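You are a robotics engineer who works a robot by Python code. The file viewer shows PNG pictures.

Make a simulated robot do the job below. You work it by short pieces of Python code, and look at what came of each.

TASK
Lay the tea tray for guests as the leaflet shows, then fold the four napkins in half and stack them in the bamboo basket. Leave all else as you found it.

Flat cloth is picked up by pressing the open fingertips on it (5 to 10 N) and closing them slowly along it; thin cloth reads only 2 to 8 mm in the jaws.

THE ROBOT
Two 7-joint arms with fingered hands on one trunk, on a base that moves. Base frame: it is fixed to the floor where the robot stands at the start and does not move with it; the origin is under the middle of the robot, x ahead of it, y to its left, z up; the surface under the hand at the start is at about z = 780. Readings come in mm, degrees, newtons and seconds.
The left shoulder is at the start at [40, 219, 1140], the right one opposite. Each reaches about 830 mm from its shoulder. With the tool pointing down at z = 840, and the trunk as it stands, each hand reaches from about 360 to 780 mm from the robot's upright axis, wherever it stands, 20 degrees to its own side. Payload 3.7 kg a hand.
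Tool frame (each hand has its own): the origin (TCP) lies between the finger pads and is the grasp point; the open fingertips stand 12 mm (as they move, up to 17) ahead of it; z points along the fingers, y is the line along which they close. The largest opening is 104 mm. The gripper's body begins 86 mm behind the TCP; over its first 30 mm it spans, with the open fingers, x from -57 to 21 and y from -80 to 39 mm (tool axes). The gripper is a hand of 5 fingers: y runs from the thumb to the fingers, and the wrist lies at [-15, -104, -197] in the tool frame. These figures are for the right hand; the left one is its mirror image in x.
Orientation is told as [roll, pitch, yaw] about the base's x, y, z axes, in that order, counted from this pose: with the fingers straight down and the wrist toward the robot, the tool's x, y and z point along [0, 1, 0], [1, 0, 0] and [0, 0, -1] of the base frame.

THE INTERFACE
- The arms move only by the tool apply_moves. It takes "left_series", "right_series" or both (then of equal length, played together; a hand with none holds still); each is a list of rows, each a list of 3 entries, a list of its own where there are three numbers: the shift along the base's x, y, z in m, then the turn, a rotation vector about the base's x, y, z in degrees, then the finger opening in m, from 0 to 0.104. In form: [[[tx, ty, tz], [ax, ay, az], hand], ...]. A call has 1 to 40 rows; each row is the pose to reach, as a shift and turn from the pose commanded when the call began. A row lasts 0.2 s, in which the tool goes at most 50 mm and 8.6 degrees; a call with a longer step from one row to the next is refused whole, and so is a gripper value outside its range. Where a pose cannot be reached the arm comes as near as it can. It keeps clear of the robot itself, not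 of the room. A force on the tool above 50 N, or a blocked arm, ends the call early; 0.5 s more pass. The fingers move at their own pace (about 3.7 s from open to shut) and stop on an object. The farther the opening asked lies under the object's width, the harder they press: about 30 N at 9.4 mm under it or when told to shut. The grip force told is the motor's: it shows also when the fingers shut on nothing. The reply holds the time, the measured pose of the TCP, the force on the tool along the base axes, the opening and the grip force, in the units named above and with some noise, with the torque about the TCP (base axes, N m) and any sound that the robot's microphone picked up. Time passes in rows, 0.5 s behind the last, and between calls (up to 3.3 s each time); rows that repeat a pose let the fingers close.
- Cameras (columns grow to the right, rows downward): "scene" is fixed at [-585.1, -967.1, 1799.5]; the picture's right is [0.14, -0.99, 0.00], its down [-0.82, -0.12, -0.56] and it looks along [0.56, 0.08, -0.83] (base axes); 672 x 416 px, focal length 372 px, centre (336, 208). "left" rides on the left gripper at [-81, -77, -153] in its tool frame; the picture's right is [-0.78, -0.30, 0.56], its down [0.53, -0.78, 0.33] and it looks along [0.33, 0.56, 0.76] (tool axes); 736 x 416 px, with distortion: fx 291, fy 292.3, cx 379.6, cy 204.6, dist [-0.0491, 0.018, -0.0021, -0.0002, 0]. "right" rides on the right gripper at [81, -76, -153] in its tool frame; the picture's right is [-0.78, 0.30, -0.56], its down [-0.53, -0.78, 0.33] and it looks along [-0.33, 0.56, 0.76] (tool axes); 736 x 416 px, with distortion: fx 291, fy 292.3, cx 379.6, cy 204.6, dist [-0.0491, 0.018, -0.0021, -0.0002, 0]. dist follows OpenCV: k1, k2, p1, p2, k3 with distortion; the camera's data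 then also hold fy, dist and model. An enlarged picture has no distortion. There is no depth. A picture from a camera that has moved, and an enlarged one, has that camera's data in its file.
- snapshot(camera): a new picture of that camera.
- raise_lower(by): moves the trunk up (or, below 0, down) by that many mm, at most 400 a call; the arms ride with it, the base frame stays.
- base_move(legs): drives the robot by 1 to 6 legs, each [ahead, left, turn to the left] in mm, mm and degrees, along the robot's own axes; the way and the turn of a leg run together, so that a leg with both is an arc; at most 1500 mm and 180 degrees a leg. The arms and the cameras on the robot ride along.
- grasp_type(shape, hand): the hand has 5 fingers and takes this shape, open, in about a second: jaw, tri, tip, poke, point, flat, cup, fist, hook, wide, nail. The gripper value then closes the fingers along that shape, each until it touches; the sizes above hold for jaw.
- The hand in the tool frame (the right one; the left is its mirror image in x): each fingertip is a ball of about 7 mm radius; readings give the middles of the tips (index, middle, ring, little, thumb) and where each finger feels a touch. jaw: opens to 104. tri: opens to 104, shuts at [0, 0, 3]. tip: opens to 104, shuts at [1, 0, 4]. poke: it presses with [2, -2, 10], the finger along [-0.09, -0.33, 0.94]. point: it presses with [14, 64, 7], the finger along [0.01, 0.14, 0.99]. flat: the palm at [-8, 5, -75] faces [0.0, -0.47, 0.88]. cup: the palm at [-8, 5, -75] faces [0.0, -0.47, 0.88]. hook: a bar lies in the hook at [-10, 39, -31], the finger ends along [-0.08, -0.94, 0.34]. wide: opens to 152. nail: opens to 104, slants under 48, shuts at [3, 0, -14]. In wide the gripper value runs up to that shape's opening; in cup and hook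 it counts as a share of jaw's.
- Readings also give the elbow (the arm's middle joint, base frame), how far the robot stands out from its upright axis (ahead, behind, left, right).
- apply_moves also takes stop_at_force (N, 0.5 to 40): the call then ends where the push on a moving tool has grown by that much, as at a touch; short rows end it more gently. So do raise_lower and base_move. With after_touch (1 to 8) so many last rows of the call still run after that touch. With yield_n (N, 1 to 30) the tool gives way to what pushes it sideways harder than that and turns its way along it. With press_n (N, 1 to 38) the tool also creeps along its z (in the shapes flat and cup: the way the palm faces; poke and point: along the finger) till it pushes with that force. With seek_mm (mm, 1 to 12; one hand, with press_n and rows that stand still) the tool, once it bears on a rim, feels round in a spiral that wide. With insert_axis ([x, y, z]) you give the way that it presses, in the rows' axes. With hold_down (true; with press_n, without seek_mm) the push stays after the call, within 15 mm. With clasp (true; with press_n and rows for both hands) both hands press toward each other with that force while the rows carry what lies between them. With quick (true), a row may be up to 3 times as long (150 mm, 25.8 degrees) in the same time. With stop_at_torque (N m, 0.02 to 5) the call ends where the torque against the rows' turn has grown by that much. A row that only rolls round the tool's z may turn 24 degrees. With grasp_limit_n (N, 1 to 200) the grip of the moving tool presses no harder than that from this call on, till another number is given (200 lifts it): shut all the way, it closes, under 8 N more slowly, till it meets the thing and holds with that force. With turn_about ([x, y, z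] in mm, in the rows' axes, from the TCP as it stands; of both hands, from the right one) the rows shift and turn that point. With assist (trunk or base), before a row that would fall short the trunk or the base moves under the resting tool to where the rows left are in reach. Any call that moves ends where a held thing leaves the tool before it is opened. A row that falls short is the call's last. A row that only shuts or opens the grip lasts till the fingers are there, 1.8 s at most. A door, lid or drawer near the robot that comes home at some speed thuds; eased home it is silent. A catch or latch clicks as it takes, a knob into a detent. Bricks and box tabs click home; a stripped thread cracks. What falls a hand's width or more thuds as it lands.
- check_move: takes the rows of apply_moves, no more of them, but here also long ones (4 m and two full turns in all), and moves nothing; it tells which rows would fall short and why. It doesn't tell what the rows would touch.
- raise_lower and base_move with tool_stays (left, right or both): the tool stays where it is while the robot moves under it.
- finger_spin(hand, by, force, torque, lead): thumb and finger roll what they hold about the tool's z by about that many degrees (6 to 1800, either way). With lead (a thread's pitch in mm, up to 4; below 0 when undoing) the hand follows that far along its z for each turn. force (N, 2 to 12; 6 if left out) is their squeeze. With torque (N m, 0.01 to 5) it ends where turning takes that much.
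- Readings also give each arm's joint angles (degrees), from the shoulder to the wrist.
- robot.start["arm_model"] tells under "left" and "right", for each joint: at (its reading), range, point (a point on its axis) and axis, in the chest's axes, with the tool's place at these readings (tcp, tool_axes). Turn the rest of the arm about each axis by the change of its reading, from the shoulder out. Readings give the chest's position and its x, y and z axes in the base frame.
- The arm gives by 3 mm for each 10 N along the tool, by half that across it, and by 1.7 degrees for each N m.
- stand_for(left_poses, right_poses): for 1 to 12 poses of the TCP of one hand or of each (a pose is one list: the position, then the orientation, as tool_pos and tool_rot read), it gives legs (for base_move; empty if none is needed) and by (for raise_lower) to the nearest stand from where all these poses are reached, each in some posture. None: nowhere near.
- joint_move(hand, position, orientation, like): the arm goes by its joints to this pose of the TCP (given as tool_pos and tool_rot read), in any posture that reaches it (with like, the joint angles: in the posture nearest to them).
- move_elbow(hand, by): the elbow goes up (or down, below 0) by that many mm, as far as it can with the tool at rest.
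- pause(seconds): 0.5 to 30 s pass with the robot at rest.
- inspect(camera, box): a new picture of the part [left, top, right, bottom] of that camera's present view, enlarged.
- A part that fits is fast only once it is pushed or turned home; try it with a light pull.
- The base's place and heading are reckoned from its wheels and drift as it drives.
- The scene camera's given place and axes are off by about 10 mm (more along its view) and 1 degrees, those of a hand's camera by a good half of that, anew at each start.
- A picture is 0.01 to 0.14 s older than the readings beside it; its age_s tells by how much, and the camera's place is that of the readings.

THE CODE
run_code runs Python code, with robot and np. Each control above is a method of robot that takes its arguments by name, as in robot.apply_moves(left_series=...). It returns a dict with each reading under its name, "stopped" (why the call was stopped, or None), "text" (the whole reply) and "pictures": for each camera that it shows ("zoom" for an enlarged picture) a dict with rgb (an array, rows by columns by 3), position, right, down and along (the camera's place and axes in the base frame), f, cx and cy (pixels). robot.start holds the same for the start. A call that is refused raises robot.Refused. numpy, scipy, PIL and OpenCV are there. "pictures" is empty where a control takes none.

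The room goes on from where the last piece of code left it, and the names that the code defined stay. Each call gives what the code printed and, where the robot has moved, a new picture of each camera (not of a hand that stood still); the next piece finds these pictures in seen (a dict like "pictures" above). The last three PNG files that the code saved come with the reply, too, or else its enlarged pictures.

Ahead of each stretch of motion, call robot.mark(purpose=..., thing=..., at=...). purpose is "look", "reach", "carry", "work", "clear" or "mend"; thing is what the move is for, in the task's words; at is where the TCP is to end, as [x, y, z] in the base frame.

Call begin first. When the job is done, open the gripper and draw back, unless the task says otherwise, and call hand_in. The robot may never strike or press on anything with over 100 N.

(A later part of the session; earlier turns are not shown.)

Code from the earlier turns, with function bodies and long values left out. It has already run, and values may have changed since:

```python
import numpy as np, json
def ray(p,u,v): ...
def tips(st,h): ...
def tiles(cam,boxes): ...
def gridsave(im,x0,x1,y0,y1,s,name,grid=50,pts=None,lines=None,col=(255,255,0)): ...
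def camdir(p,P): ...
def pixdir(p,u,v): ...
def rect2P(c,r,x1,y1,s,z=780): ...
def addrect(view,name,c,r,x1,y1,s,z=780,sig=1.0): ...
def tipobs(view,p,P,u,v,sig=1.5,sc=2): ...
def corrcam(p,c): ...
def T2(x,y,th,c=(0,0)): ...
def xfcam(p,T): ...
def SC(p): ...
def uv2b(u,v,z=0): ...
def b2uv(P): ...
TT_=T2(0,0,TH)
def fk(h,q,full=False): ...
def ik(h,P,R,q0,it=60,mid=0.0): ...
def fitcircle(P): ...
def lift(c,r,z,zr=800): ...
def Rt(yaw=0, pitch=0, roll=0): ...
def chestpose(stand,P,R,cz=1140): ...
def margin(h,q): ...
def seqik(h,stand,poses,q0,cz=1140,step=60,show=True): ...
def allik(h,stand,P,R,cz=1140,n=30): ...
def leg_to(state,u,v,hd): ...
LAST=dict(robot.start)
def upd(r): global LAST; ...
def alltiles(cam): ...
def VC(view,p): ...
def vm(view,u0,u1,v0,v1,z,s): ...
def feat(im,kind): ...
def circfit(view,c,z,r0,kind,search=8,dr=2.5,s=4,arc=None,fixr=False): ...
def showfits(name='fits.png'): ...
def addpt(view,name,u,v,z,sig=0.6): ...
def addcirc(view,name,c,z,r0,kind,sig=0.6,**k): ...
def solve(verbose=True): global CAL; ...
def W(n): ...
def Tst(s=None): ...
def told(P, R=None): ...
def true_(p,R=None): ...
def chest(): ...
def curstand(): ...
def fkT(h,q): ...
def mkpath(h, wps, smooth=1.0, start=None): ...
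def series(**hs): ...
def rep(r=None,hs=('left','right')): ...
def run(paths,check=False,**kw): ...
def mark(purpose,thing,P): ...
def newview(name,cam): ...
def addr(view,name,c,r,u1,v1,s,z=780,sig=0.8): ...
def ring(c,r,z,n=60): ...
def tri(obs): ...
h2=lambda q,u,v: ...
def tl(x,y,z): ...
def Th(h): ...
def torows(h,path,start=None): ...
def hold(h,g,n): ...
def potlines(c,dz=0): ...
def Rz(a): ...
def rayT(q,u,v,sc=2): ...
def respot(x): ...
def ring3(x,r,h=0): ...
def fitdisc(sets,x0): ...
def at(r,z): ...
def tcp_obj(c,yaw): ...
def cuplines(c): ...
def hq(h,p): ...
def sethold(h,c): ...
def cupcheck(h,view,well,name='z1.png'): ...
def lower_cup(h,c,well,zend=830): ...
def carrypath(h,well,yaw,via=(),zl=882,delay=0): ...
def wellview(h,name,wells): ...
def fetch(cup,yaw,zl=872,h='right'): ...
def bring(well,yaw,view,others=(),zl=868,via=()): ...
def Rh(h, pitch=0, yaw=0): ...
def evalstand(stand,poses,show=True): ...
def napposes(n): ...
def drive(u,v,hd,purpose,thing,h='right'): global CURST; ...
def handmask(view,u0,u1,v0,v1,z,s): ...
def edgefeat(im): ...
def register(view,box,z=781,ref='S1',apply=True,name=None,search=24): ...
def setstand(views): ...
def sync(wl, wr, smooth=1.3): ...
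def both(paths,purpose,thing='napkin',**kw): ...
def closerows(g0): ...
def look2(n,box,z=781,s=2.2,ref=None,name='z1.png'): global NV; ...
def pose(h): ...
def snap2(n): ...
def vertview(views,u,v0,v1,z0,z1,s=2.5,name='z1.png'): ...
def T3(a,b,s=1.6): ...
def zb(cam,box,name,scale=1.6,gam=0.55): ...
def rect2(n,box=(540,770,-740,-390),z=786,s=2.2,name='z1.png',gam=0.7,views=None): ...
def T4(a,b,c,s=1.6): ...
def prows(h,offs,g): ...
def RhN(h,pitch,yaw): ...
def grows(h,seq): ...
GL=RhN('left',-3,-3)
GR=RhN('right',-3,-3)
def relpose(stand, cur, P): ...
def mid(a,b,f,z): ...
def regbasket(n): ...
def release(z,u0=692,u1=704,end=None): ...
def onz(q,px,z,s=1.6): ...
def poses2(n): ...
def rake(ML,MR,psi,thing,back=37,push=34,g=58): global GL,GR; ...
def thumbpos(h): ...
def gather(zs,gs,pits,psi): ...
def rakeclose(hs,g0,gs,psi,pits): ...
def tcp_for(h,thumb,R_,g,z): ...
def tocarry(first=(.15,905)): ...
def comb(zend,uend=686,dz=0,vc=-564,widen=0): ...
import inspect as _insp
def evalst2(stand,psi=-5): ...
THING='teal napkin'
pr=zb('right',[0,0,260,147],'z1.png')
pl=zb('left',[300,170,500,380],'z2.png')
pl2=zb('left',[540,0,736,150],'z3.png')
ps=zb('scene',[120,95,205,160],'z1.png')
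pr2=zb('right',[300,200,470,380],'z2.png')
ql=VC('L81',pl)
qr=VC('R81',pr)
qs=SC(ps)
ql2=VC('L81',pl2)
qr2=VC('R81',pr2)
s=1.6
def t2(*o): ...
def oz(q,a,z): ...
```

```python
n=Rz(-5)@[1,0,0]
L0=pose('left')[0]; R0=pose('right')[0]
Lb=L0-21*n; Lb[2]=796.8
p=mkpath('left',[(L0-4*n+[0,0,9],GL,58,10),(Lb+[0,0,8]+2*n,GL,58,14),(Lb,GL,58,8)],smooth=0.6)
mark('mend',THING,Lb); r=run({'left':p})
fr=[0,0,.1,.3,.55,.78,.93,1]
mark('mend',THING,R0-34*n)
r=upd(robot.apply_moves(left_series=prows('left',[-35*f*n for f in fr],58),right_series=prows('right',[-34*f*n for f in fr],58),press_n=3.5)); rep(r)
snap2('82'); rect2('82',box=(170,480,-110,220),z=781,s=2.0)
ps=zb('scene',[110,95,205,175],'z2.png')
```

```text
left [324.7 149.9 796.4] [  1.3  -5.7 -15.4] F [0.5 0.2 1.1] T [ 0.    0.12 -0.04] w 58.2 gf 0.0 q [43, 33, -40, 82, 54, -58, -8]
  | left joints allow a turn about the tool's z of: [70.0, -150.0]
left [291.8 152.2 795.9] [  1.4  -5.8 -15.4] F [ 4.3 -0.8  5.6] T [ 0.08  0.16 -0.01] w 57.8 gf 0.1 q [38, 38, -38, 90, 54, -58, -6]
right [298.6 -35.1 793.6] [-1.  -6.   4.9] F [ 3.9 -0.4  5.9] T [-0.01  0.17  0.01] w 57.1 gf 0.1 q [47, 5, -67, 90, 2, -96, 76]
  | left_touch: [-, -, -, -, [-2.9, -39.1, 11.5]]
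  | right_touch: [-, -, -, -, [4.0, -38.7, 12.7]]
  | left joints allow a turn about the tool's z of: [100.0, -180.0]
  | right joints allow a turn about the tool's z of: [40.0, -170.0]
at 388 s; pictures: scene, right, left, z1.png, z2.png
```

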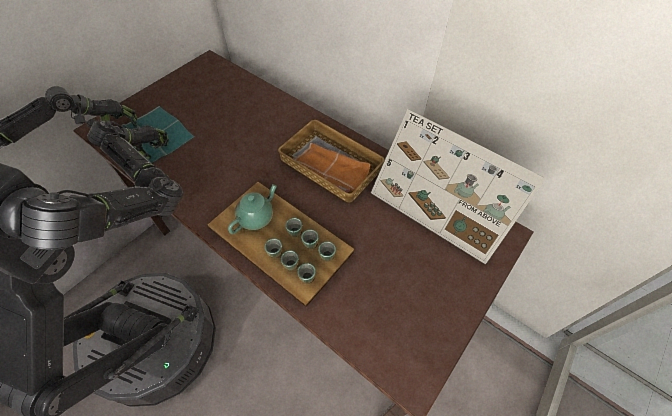

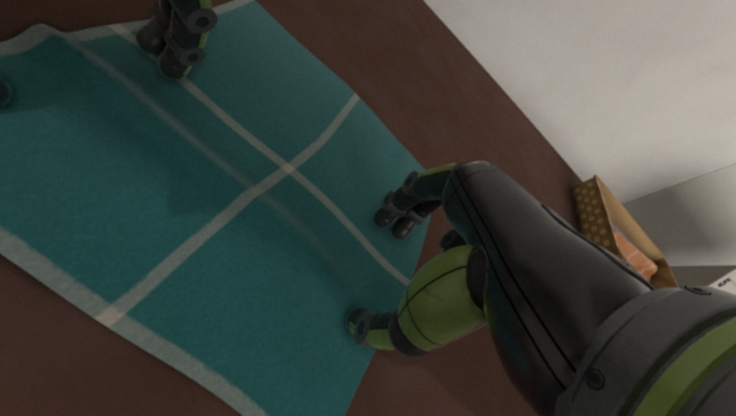

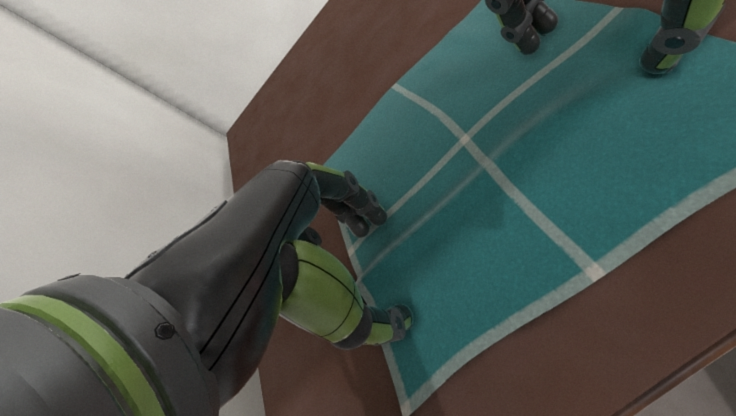

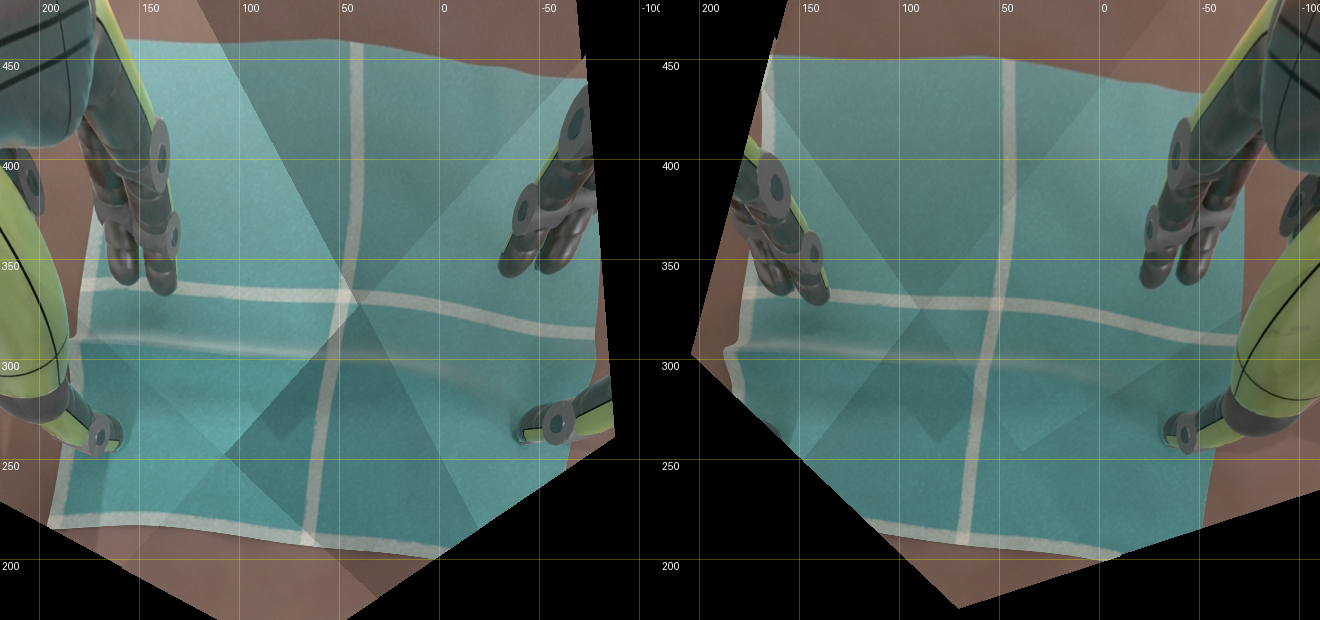

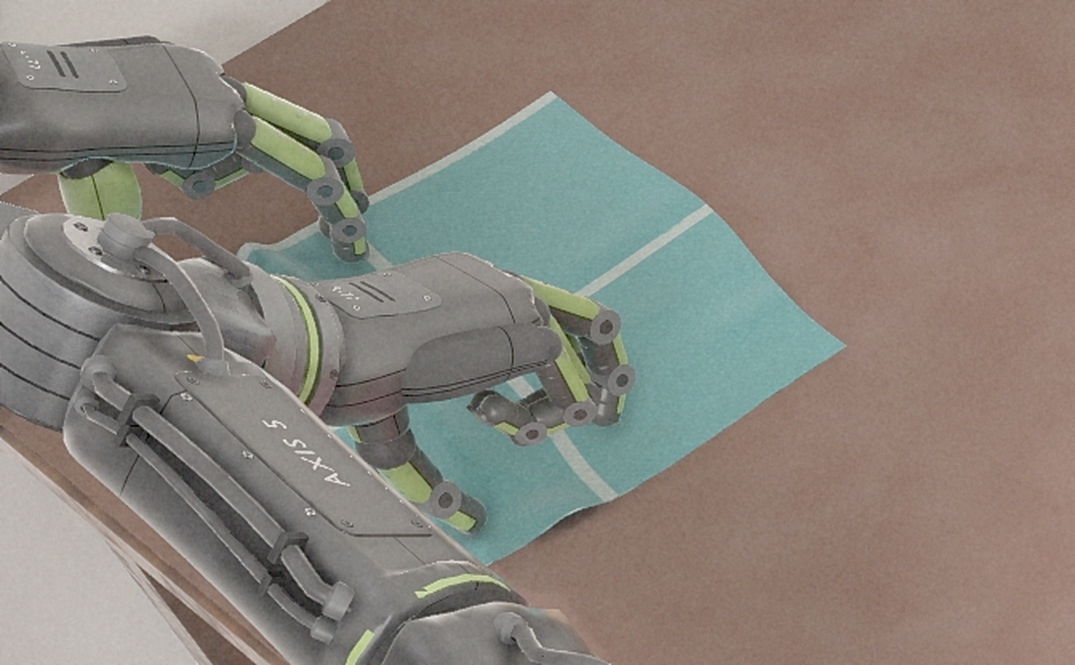

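```python
g=46; T={}
for h,M,R_,z in(('left',(331,155),GL,797.5),('right',(311,-42),GR,795.5)):
    p_=np.r_[M,0]-33*n-R_@np.array([0,-(g/2+8),3]); p_[2]=z; T[h]=p_
L0=pose('left')[0]; R0=pose('right')[0]; print(T,thumbpos('left'),thumbpos('right'))
P=sync([(L0+[0,0,13],GL,58,12),(T['left']+[0,0,17],GL,g,16),(T['left'],GL,g,9)],[(R0+[0,0,13],GR,58,12),(T['right']+[0,0,17],GR,g,16),(T['right'],GR,g,9)],smooth=0.7)
both(P,'mend',THING)
push=26; fr=[0,0,0,.15,.4,.68,.9,1]
mark('work',THING,T['right']+push*n)
r=upd(robot.apply_moves(left_series=prows('left',[push*f*n for f in fr],g),right_series=prows('right',[push*f*n for f in fr],g),press_n=3.5)); rep(r)
print(thumbpos('left'),thumbpos('right'))
snap2('83'); rect2('83',box=(190,440,-110,220),z=781,s=2.0)
pr=zb('right',[0,0,260,147],'z2.png'); ps=zb('scene',[120,95,205,160],'z3.png')
```

```text
{'left': array([327.59, 149.89, 797.5 ]), 'right': array([308.53, -36.38, 795.5 ])} [259.03 161.21 790.13] [264.62 -37.94 786.49]
left [326.3 150.1 796.2] [  0.8  -6.  -14.9] F [-0.3 -0.1  3.4] T [0.08 0.12 0.  ] w 45.4 gf 0.1 q [43, 33, -40, 81, 54, -57, -8]
right [305.2 -35.9 793.5] [-1.1 -6.   5. ] F [-0.3  0.2  0.3] T [-0.02  0.04 -0.01] w 46.4 gf 0.1 q [47, 6, -66, 89, 2, -95, 75]
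  | left joints allow a turn about the tool's z of: [70.0, -150.0]
  | right joints allow a turn about the tool's z of: [50.0, -160.0]
elbows [-82. 219. 951.] [ 156. -349.  929.]
left [351.1 148.1 796. ] [  0.8  -5.9 -14.9] F [-1.1 -0.4  1.3] T [0.02 0.05 0.  ] w 45.1 gf 0.0 q [46, 29, -40, 74, 54, -57, -11]
right [331.2 -38.2 793.6] [-1.1 -5.8  5. ] F [-0.9  0.1  1.2] T [0.03 0.04 0.  ] w 45.1 gf 0.0 q [48, 6, -64, 85, 4, -92, 73]
  | left joints allow a turn about the tool's z of: [60.0, -140.0]
  | right joints allow a turn about the tool's z of: [60.0, -150.0]
[323.83 156.7  790.25] [302.68 -39.67 787.47]
at 392 s; pictures: scene, right, left, z1.png, z2.png, z3.png
```

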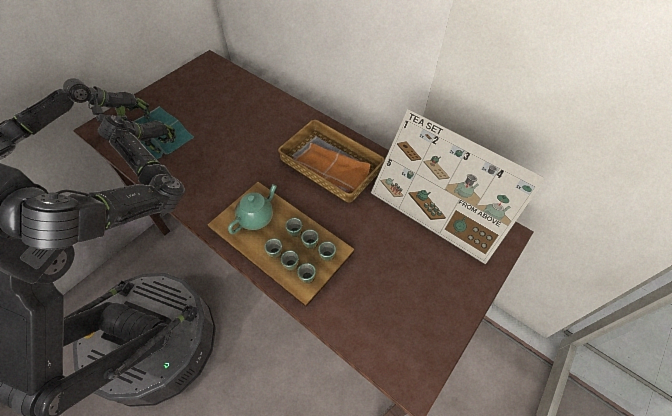

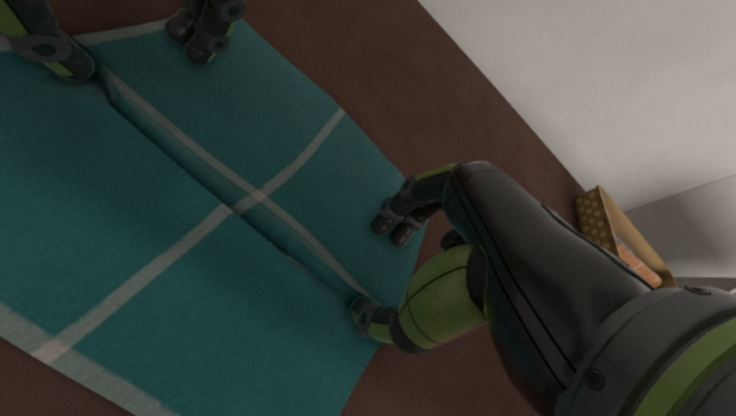

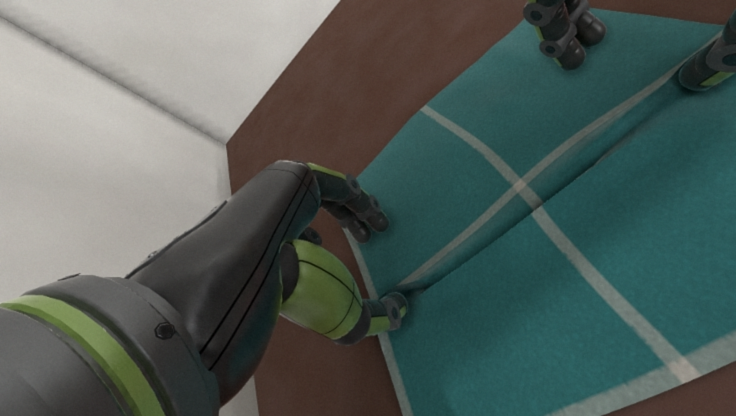

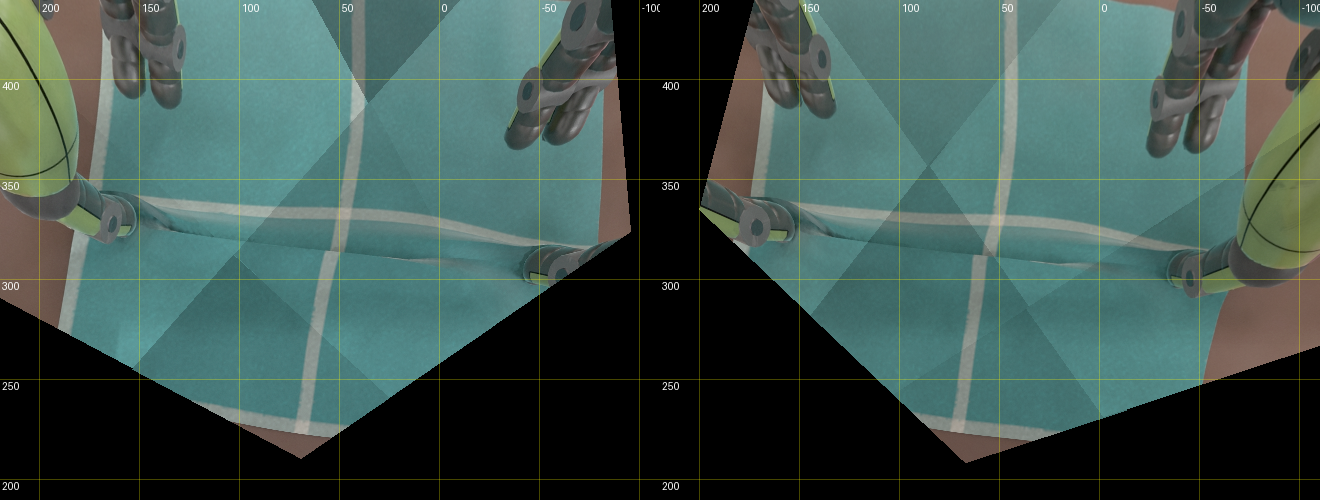

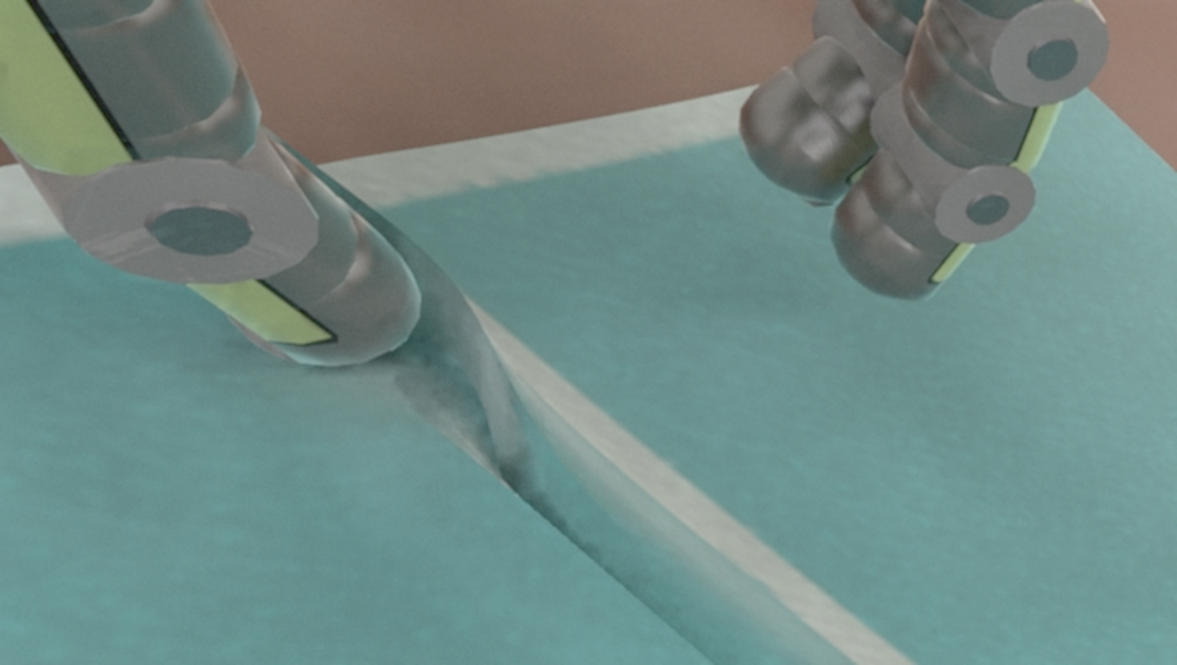

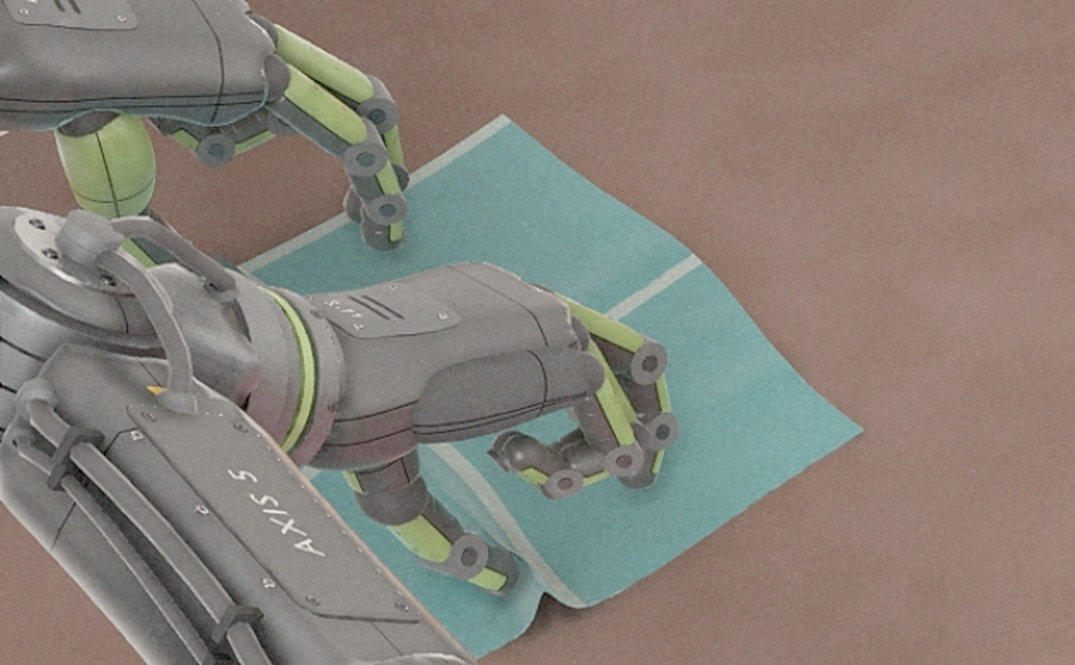

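```python
def aboutthumb(h,seq,g0):
    P0,R0=pose(h); tv=lambda g:np.array([0,-(g/2+7),3]); t=P0+R0@tv(g0); out=[]
    for gc,ga,pi,dz in seq:
        R_=RhN(h,pi,-5); out.append((t-R_@tv(ga)+[0,0,dz],R_,gc/1000))
    return out
def tipz(h):
    P,R=pose(h); return [(P+R@np.array(LAST[h+'_fingertips'][i])).round(1).tolist() for i in (0,1,4)]
print(tipz('left'),tipz('right'))
seq=[(46,46,pi,0) for pi in (-4.5,-2.2,-0.7,-0.7,-0.7)]
P={h:aboutthumb(h,seq,46) for h in('left','right')}
mark('work',THING,P['right'][-1][0]); r=run(P,press_n=4)
print(tipz('left'),tipz('right'),{k:r.get(k) for k in('left_touch','right_touch','left_mean force','right_mean force')})
pr=zb('right',[0,0,260,147],'z2.png'); pl2=zb('left',[500,0,736,133],'z3.png')
```

```text
[[378.4, 133.0, 794.9], [382.3, 148.2, 795.8], [323.8, 156.7, 790.3]] [[360.9, -26.6, 792.6], [362.1, -44.5, 793.9], [302.7, -39.7, 787.5]]
left [353.3 147.3 793.7] [ -0.1  -1.  -14.9] F [2.1 0.1 4. ] T [ 0.05  0.14 -0.04] w 45.0 gf 0.1 q [50, 27, -42, 70, 54, -61, -11]
right [332.6 -38.  789.9] [-0.1 -0.5  5.3] F [-0.4 -0.2  2.5] T [0.02 0.07 0.02] w 46.9 gf 0.0 q [49, 6, -62, 83, 9, -91, 70]
  | left_mean force: [1.22, -0.91, 3.26]
  | right_mean force: [-0.32, 0.49, 2.5]
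  | left joints allow a turn about the tool's z of: [50.0, -120.0]
  | right joints allow a turn about the tool's z of: [60.0, -140.0]
[[380.4, 132.2, 790.1], [384.4, 147.4, 790.8], [324.4, 154.6, 790.2]] [[362.0, -26.2, 786.2], [363.4, -44.1, 787.3], [300.9, -41.7, 788.0]] {'left_touch': None, 'right_touch': None, 'left_mean force': [1.22, -0.91, 3.26], 'right_mean force': [-0.32, 0.49, 2.5]}
at 394 s; pictures: scene, right, left, z2.png, z3.png
```

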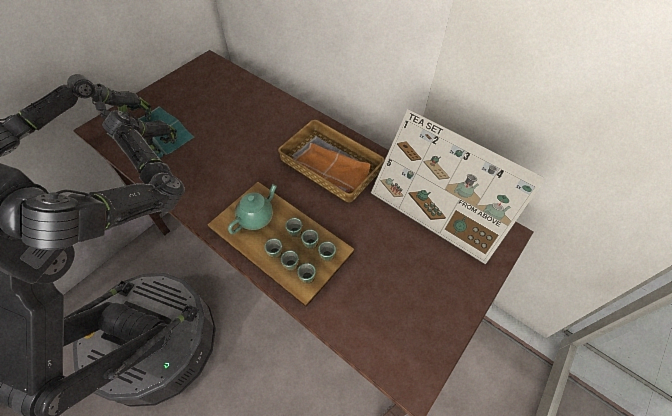

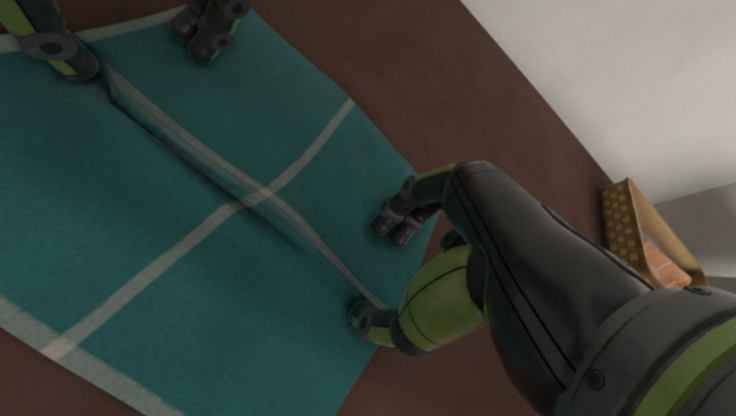

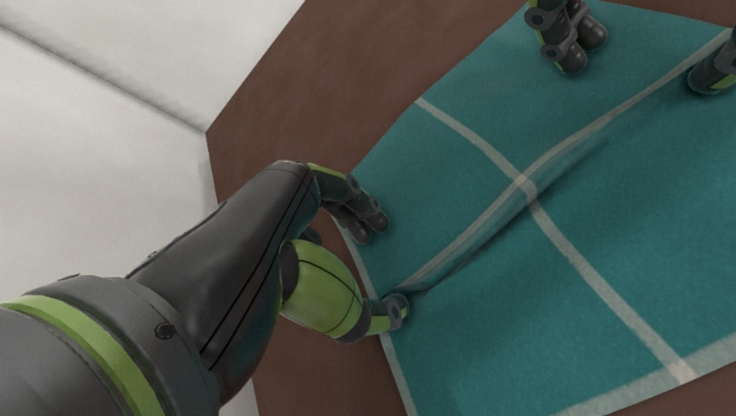

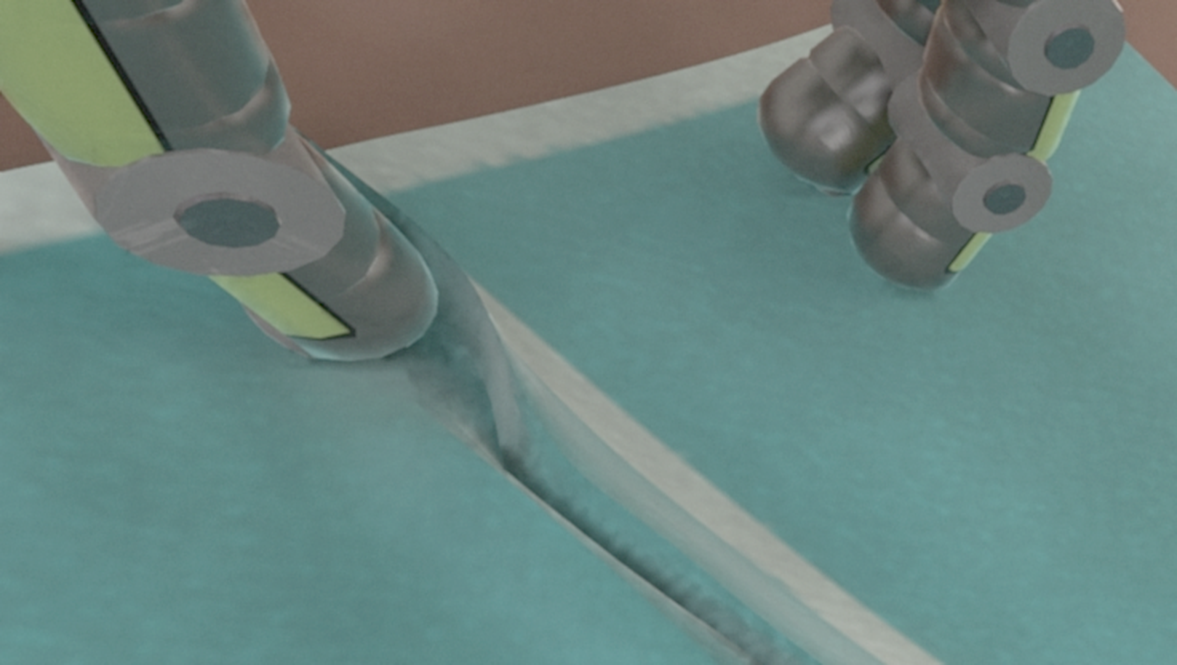

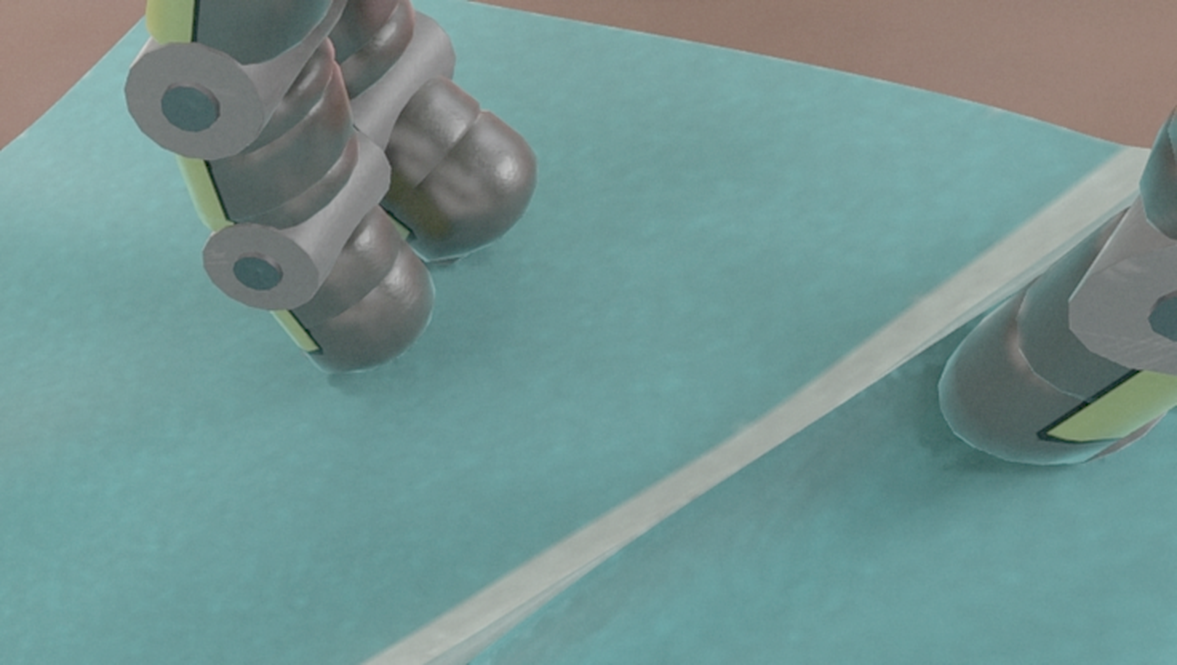

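```python
ps=zb('scene',[140,120,195,162],'z2.png')
snap2('84'); rect2('84',box=(220,420,-110,220),z=781,s=2.0)
pl=zb('left',[320,230,480,350],'z3.png')
```

```text
at 394 s; pictures: z2.png, z1.png, z3.png
```

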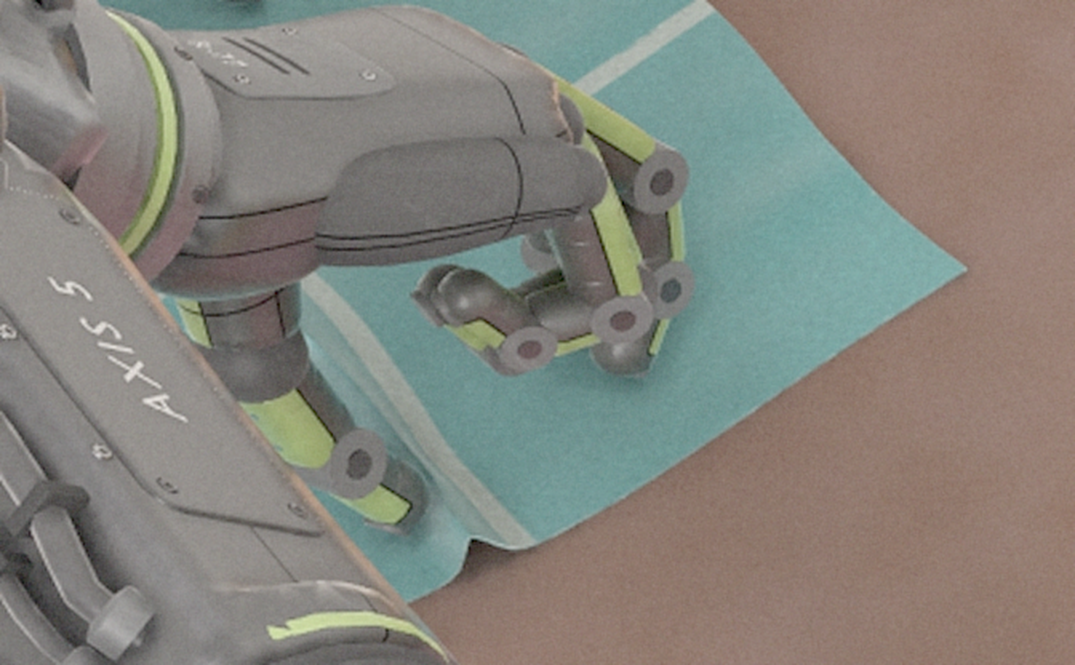

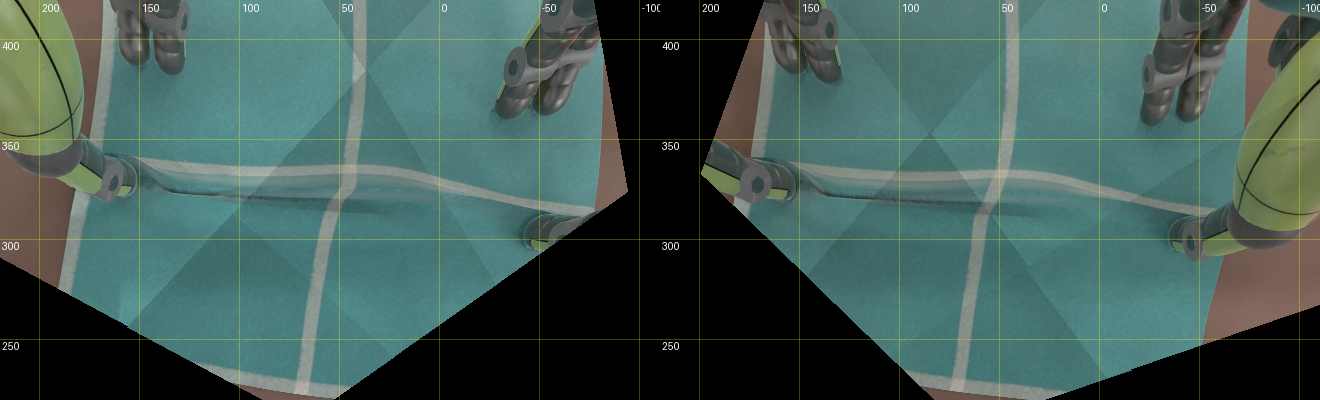

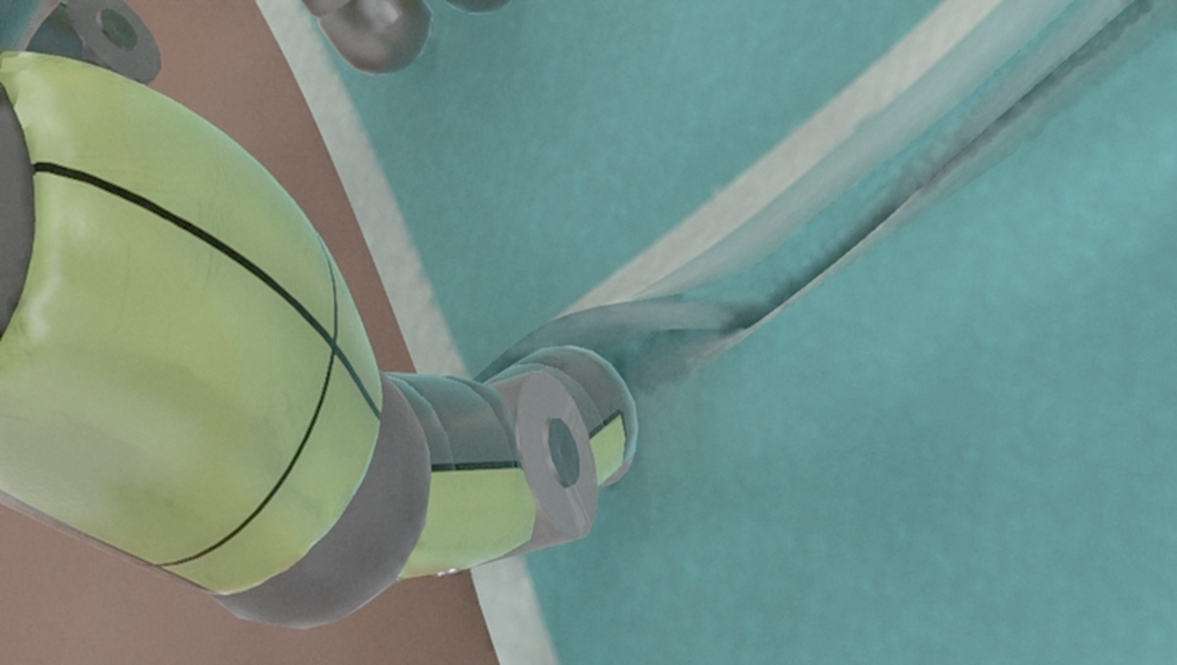

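```python
P={}
for h,pi in(('left',-1.0),('right',-1.3)):
    seq=[(46,46,pi,0),(46,46,pi,0)]+[(16,ga,pi,0) for ga in (41,35.5,30,24.5,19.5,16,16)]
    P[h]=aboutthumb(h,seq,46)
mark('work',THING,P['right'][-1][0]); r=run(P,press_n=3.5)
print(tipz('left'),tipz('right'))
snap2('85'); rect2('85',box=(200,460,-110,220),z=781,s=2.0)
pr=zb('right',[0,0,260,147],'z2.png'); pl2=zb('left',[500,0,736,133],'z3.png')
```

```text
left [338.7 151.5 792.1] [  0.2  -0.9 -14.9] F [ 2.6 -0.2  4. ] T [-0.   -0.06  0.03] w 10.5 gf 2.5 q [48, 29, -41, 74, 54, -62, -10]
right [317.9 -39.7 789.9] [-0.2 -1.7  4.7] F [1.9 0.7 5.1] T [ 0.01  0.05 -0.02] w 16.1 gf 0.1 q [47, 6, -63, 86, 7, -93, 72]
  | right_touch: [-, -, -, -, [3.7, -14.6, 12.0]]
  | left joints allow a turn about the tool's z of: [50.0, -130.0]
  | right joints allow a turn about the tool's z of: [60.0, -140.0]
[[347.2, 140.7, 789.0], [350.7, 157.6, 789.6], [329.1, 154.2, 789.8]] [[333.8, -29.3, 786.1], [333.3, -47.9, 786.8], [304.9, -41.3, 787.1]]
at 396 s; pictures: scene, right, left, z1.png, z2.png, z3.png
```

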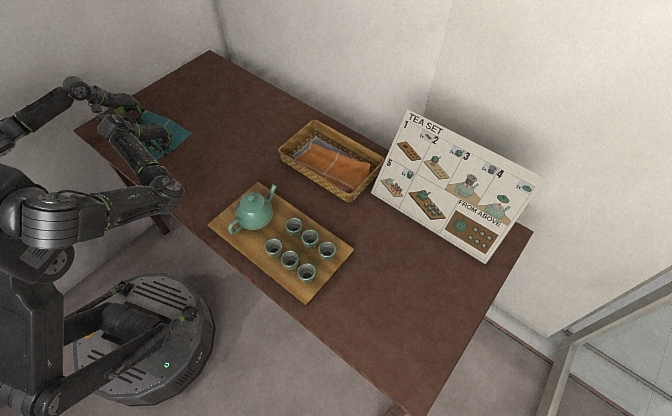

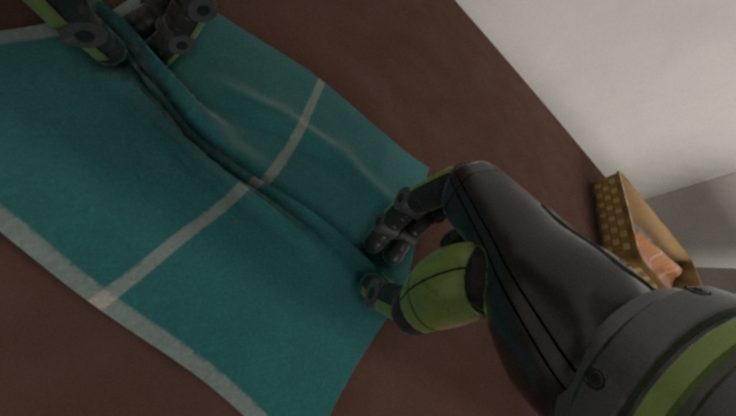

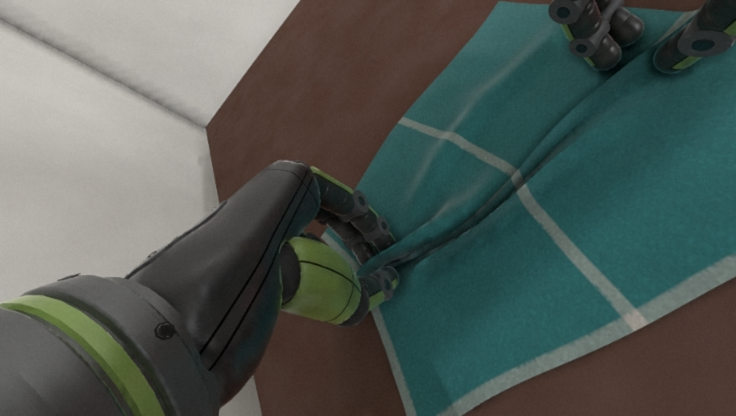

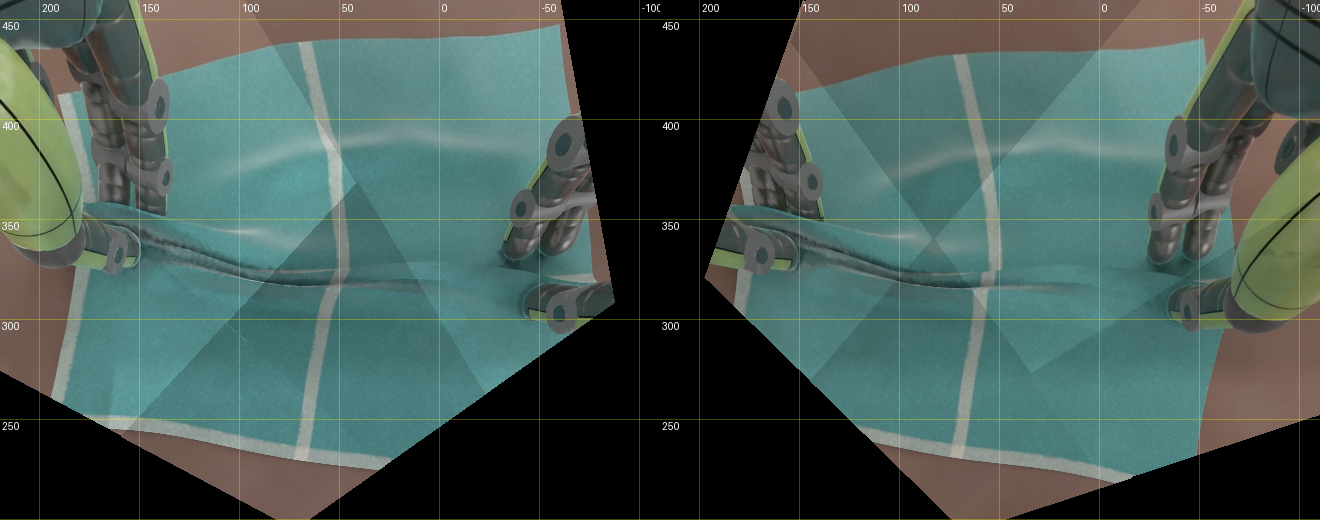

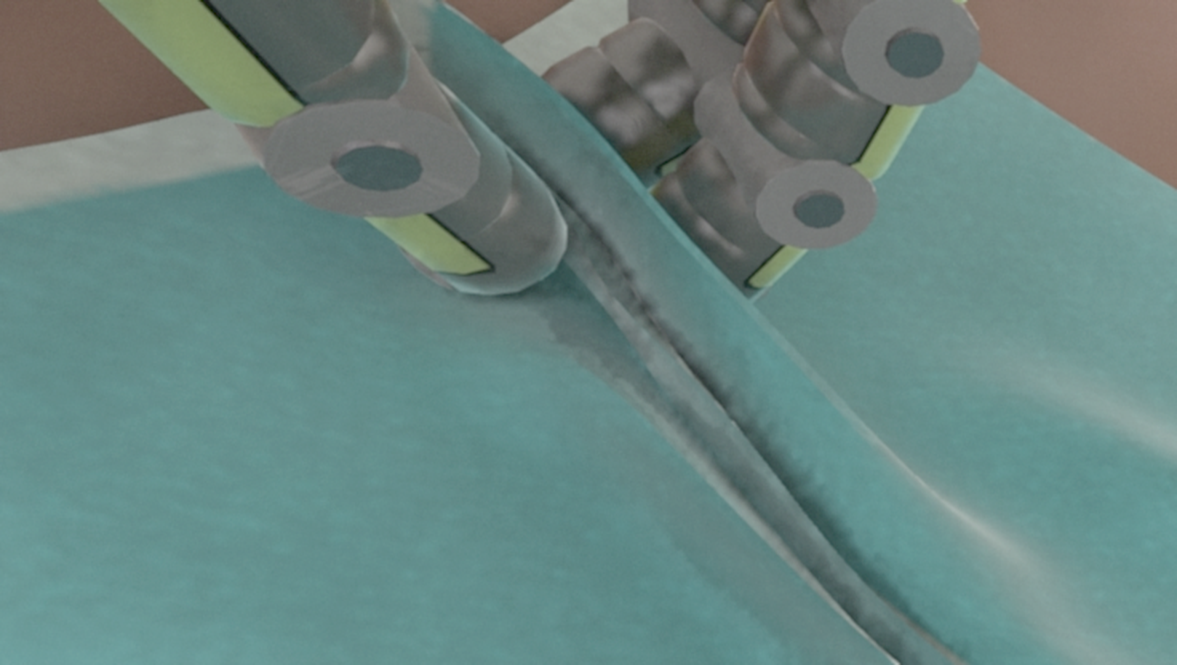

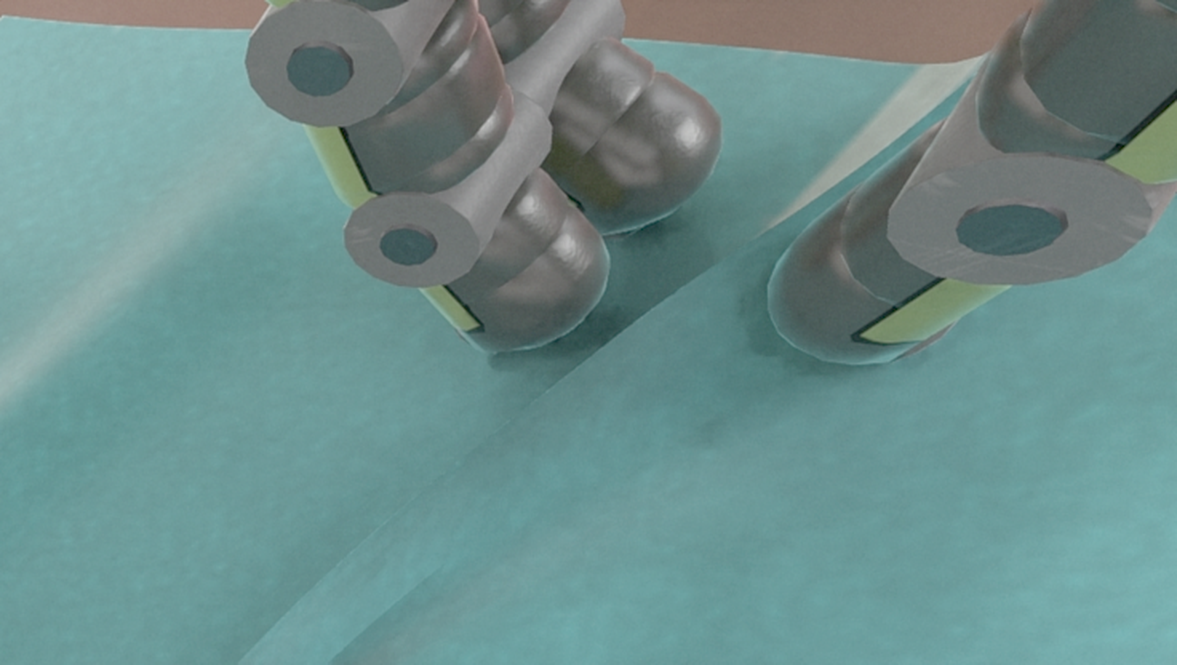

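```python
ps=zb('scene',[128,105,195,162],'z1.png')
pr2=zb('right',[310,210,450,330],'z2.png')
pl=zb('left',[310,210,450,330],'z3.png')
```

```text
at 396 s; pictures: z1.png, z2.png, z3.png
```

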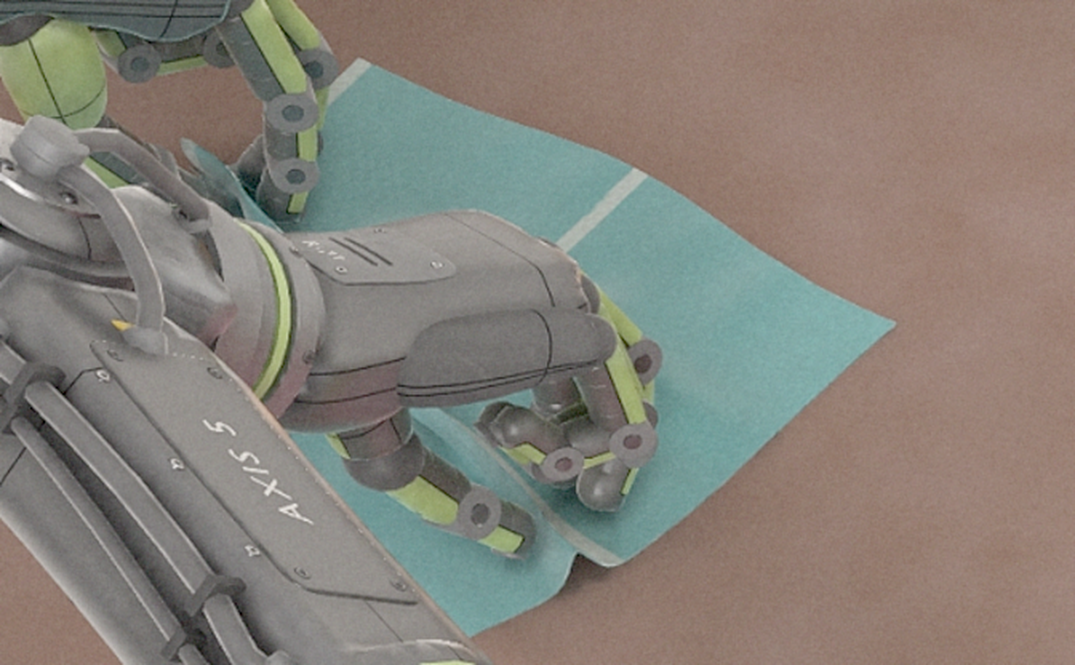

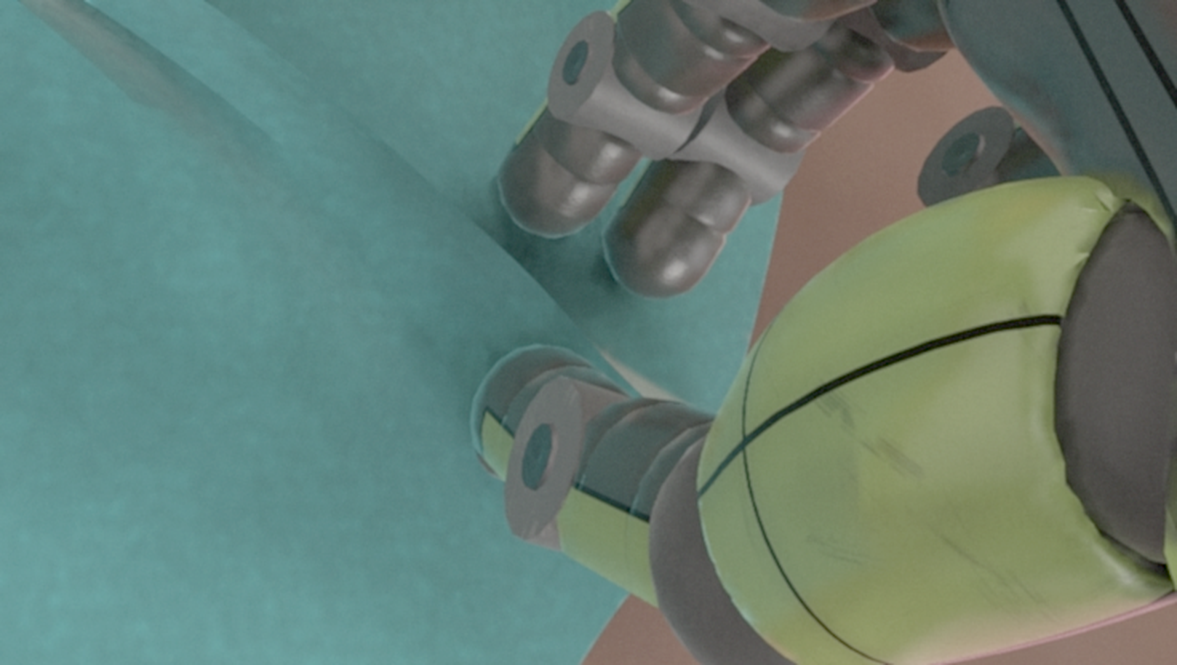

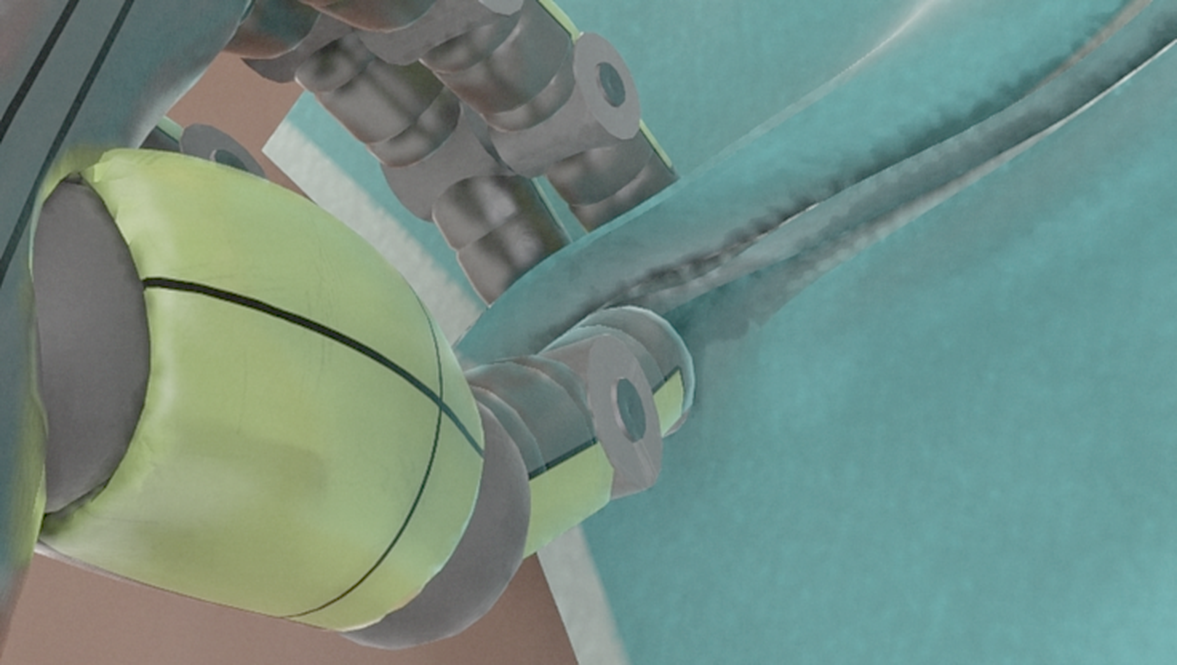

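```python
P={'left':aboutthumb('left',[(76,10.5,-1.0,0)]*11,10.5),
   'right':aboutthumb('right',[(46,16,-0.6,0)]*11,16)}
fr=np.r_[.15,.35,.55,.75,.92,np.ones(6)]
P['right']=[(p_-12*f*n,R_,g_) for (p_,R_,g_),f in zip(P['right'],fr)]
mark('mend',THING,P['right'][-1][0]); r=run(P,press_n=4.5)
print(tipz('left'),tipz('right'))
snap2('86'); rect2('86',box=(180,480,-110,220),z=781,s=2.0)
ps=zb('scene',[115,100,200,170],'z2.png')
```

```text
left [338.2 152.  793. ] [  0.3  -0.9 -15.2] F [ 0.5 -0.4  3.2] T [0.02 0.   0.01] w 50.7 gf 1.1 q [48, 29, -41, 74, 55, -62, -11]
right [307.  -38.1 790.6] [-0.2 -0.5  5.1] F [2.1 0.2 5. ] T [-0.01  0.16  0.  ] w 50.5 gf 0.0 q [47, 6, -62, 88, 7, -95, 72]
  | left_mean force: [-1.19, 0.54, 5.15]
  | left_touch: [-, -, -, -, [-5.2, -39.4, 11.5]]
  | right_mean force: [2.83, -1.08, 5.3]
  | left joints allow a turn about the tool's z of: [60.0, -130.0]
  | right joints allow a turn about the tool's z of: [50.0, -150.0]
[[366.2, 135.1, 788.6], [371.9, 152.3, 788.7], [304.9, 161.0, 789.1]] [[335.8, -27.1, 786.7], [337.8, -44.1, 786.7], [272.5, -40.8, 788.1]]
at 399 s; pictures: scene, right, left, z1.png, z2.png
```

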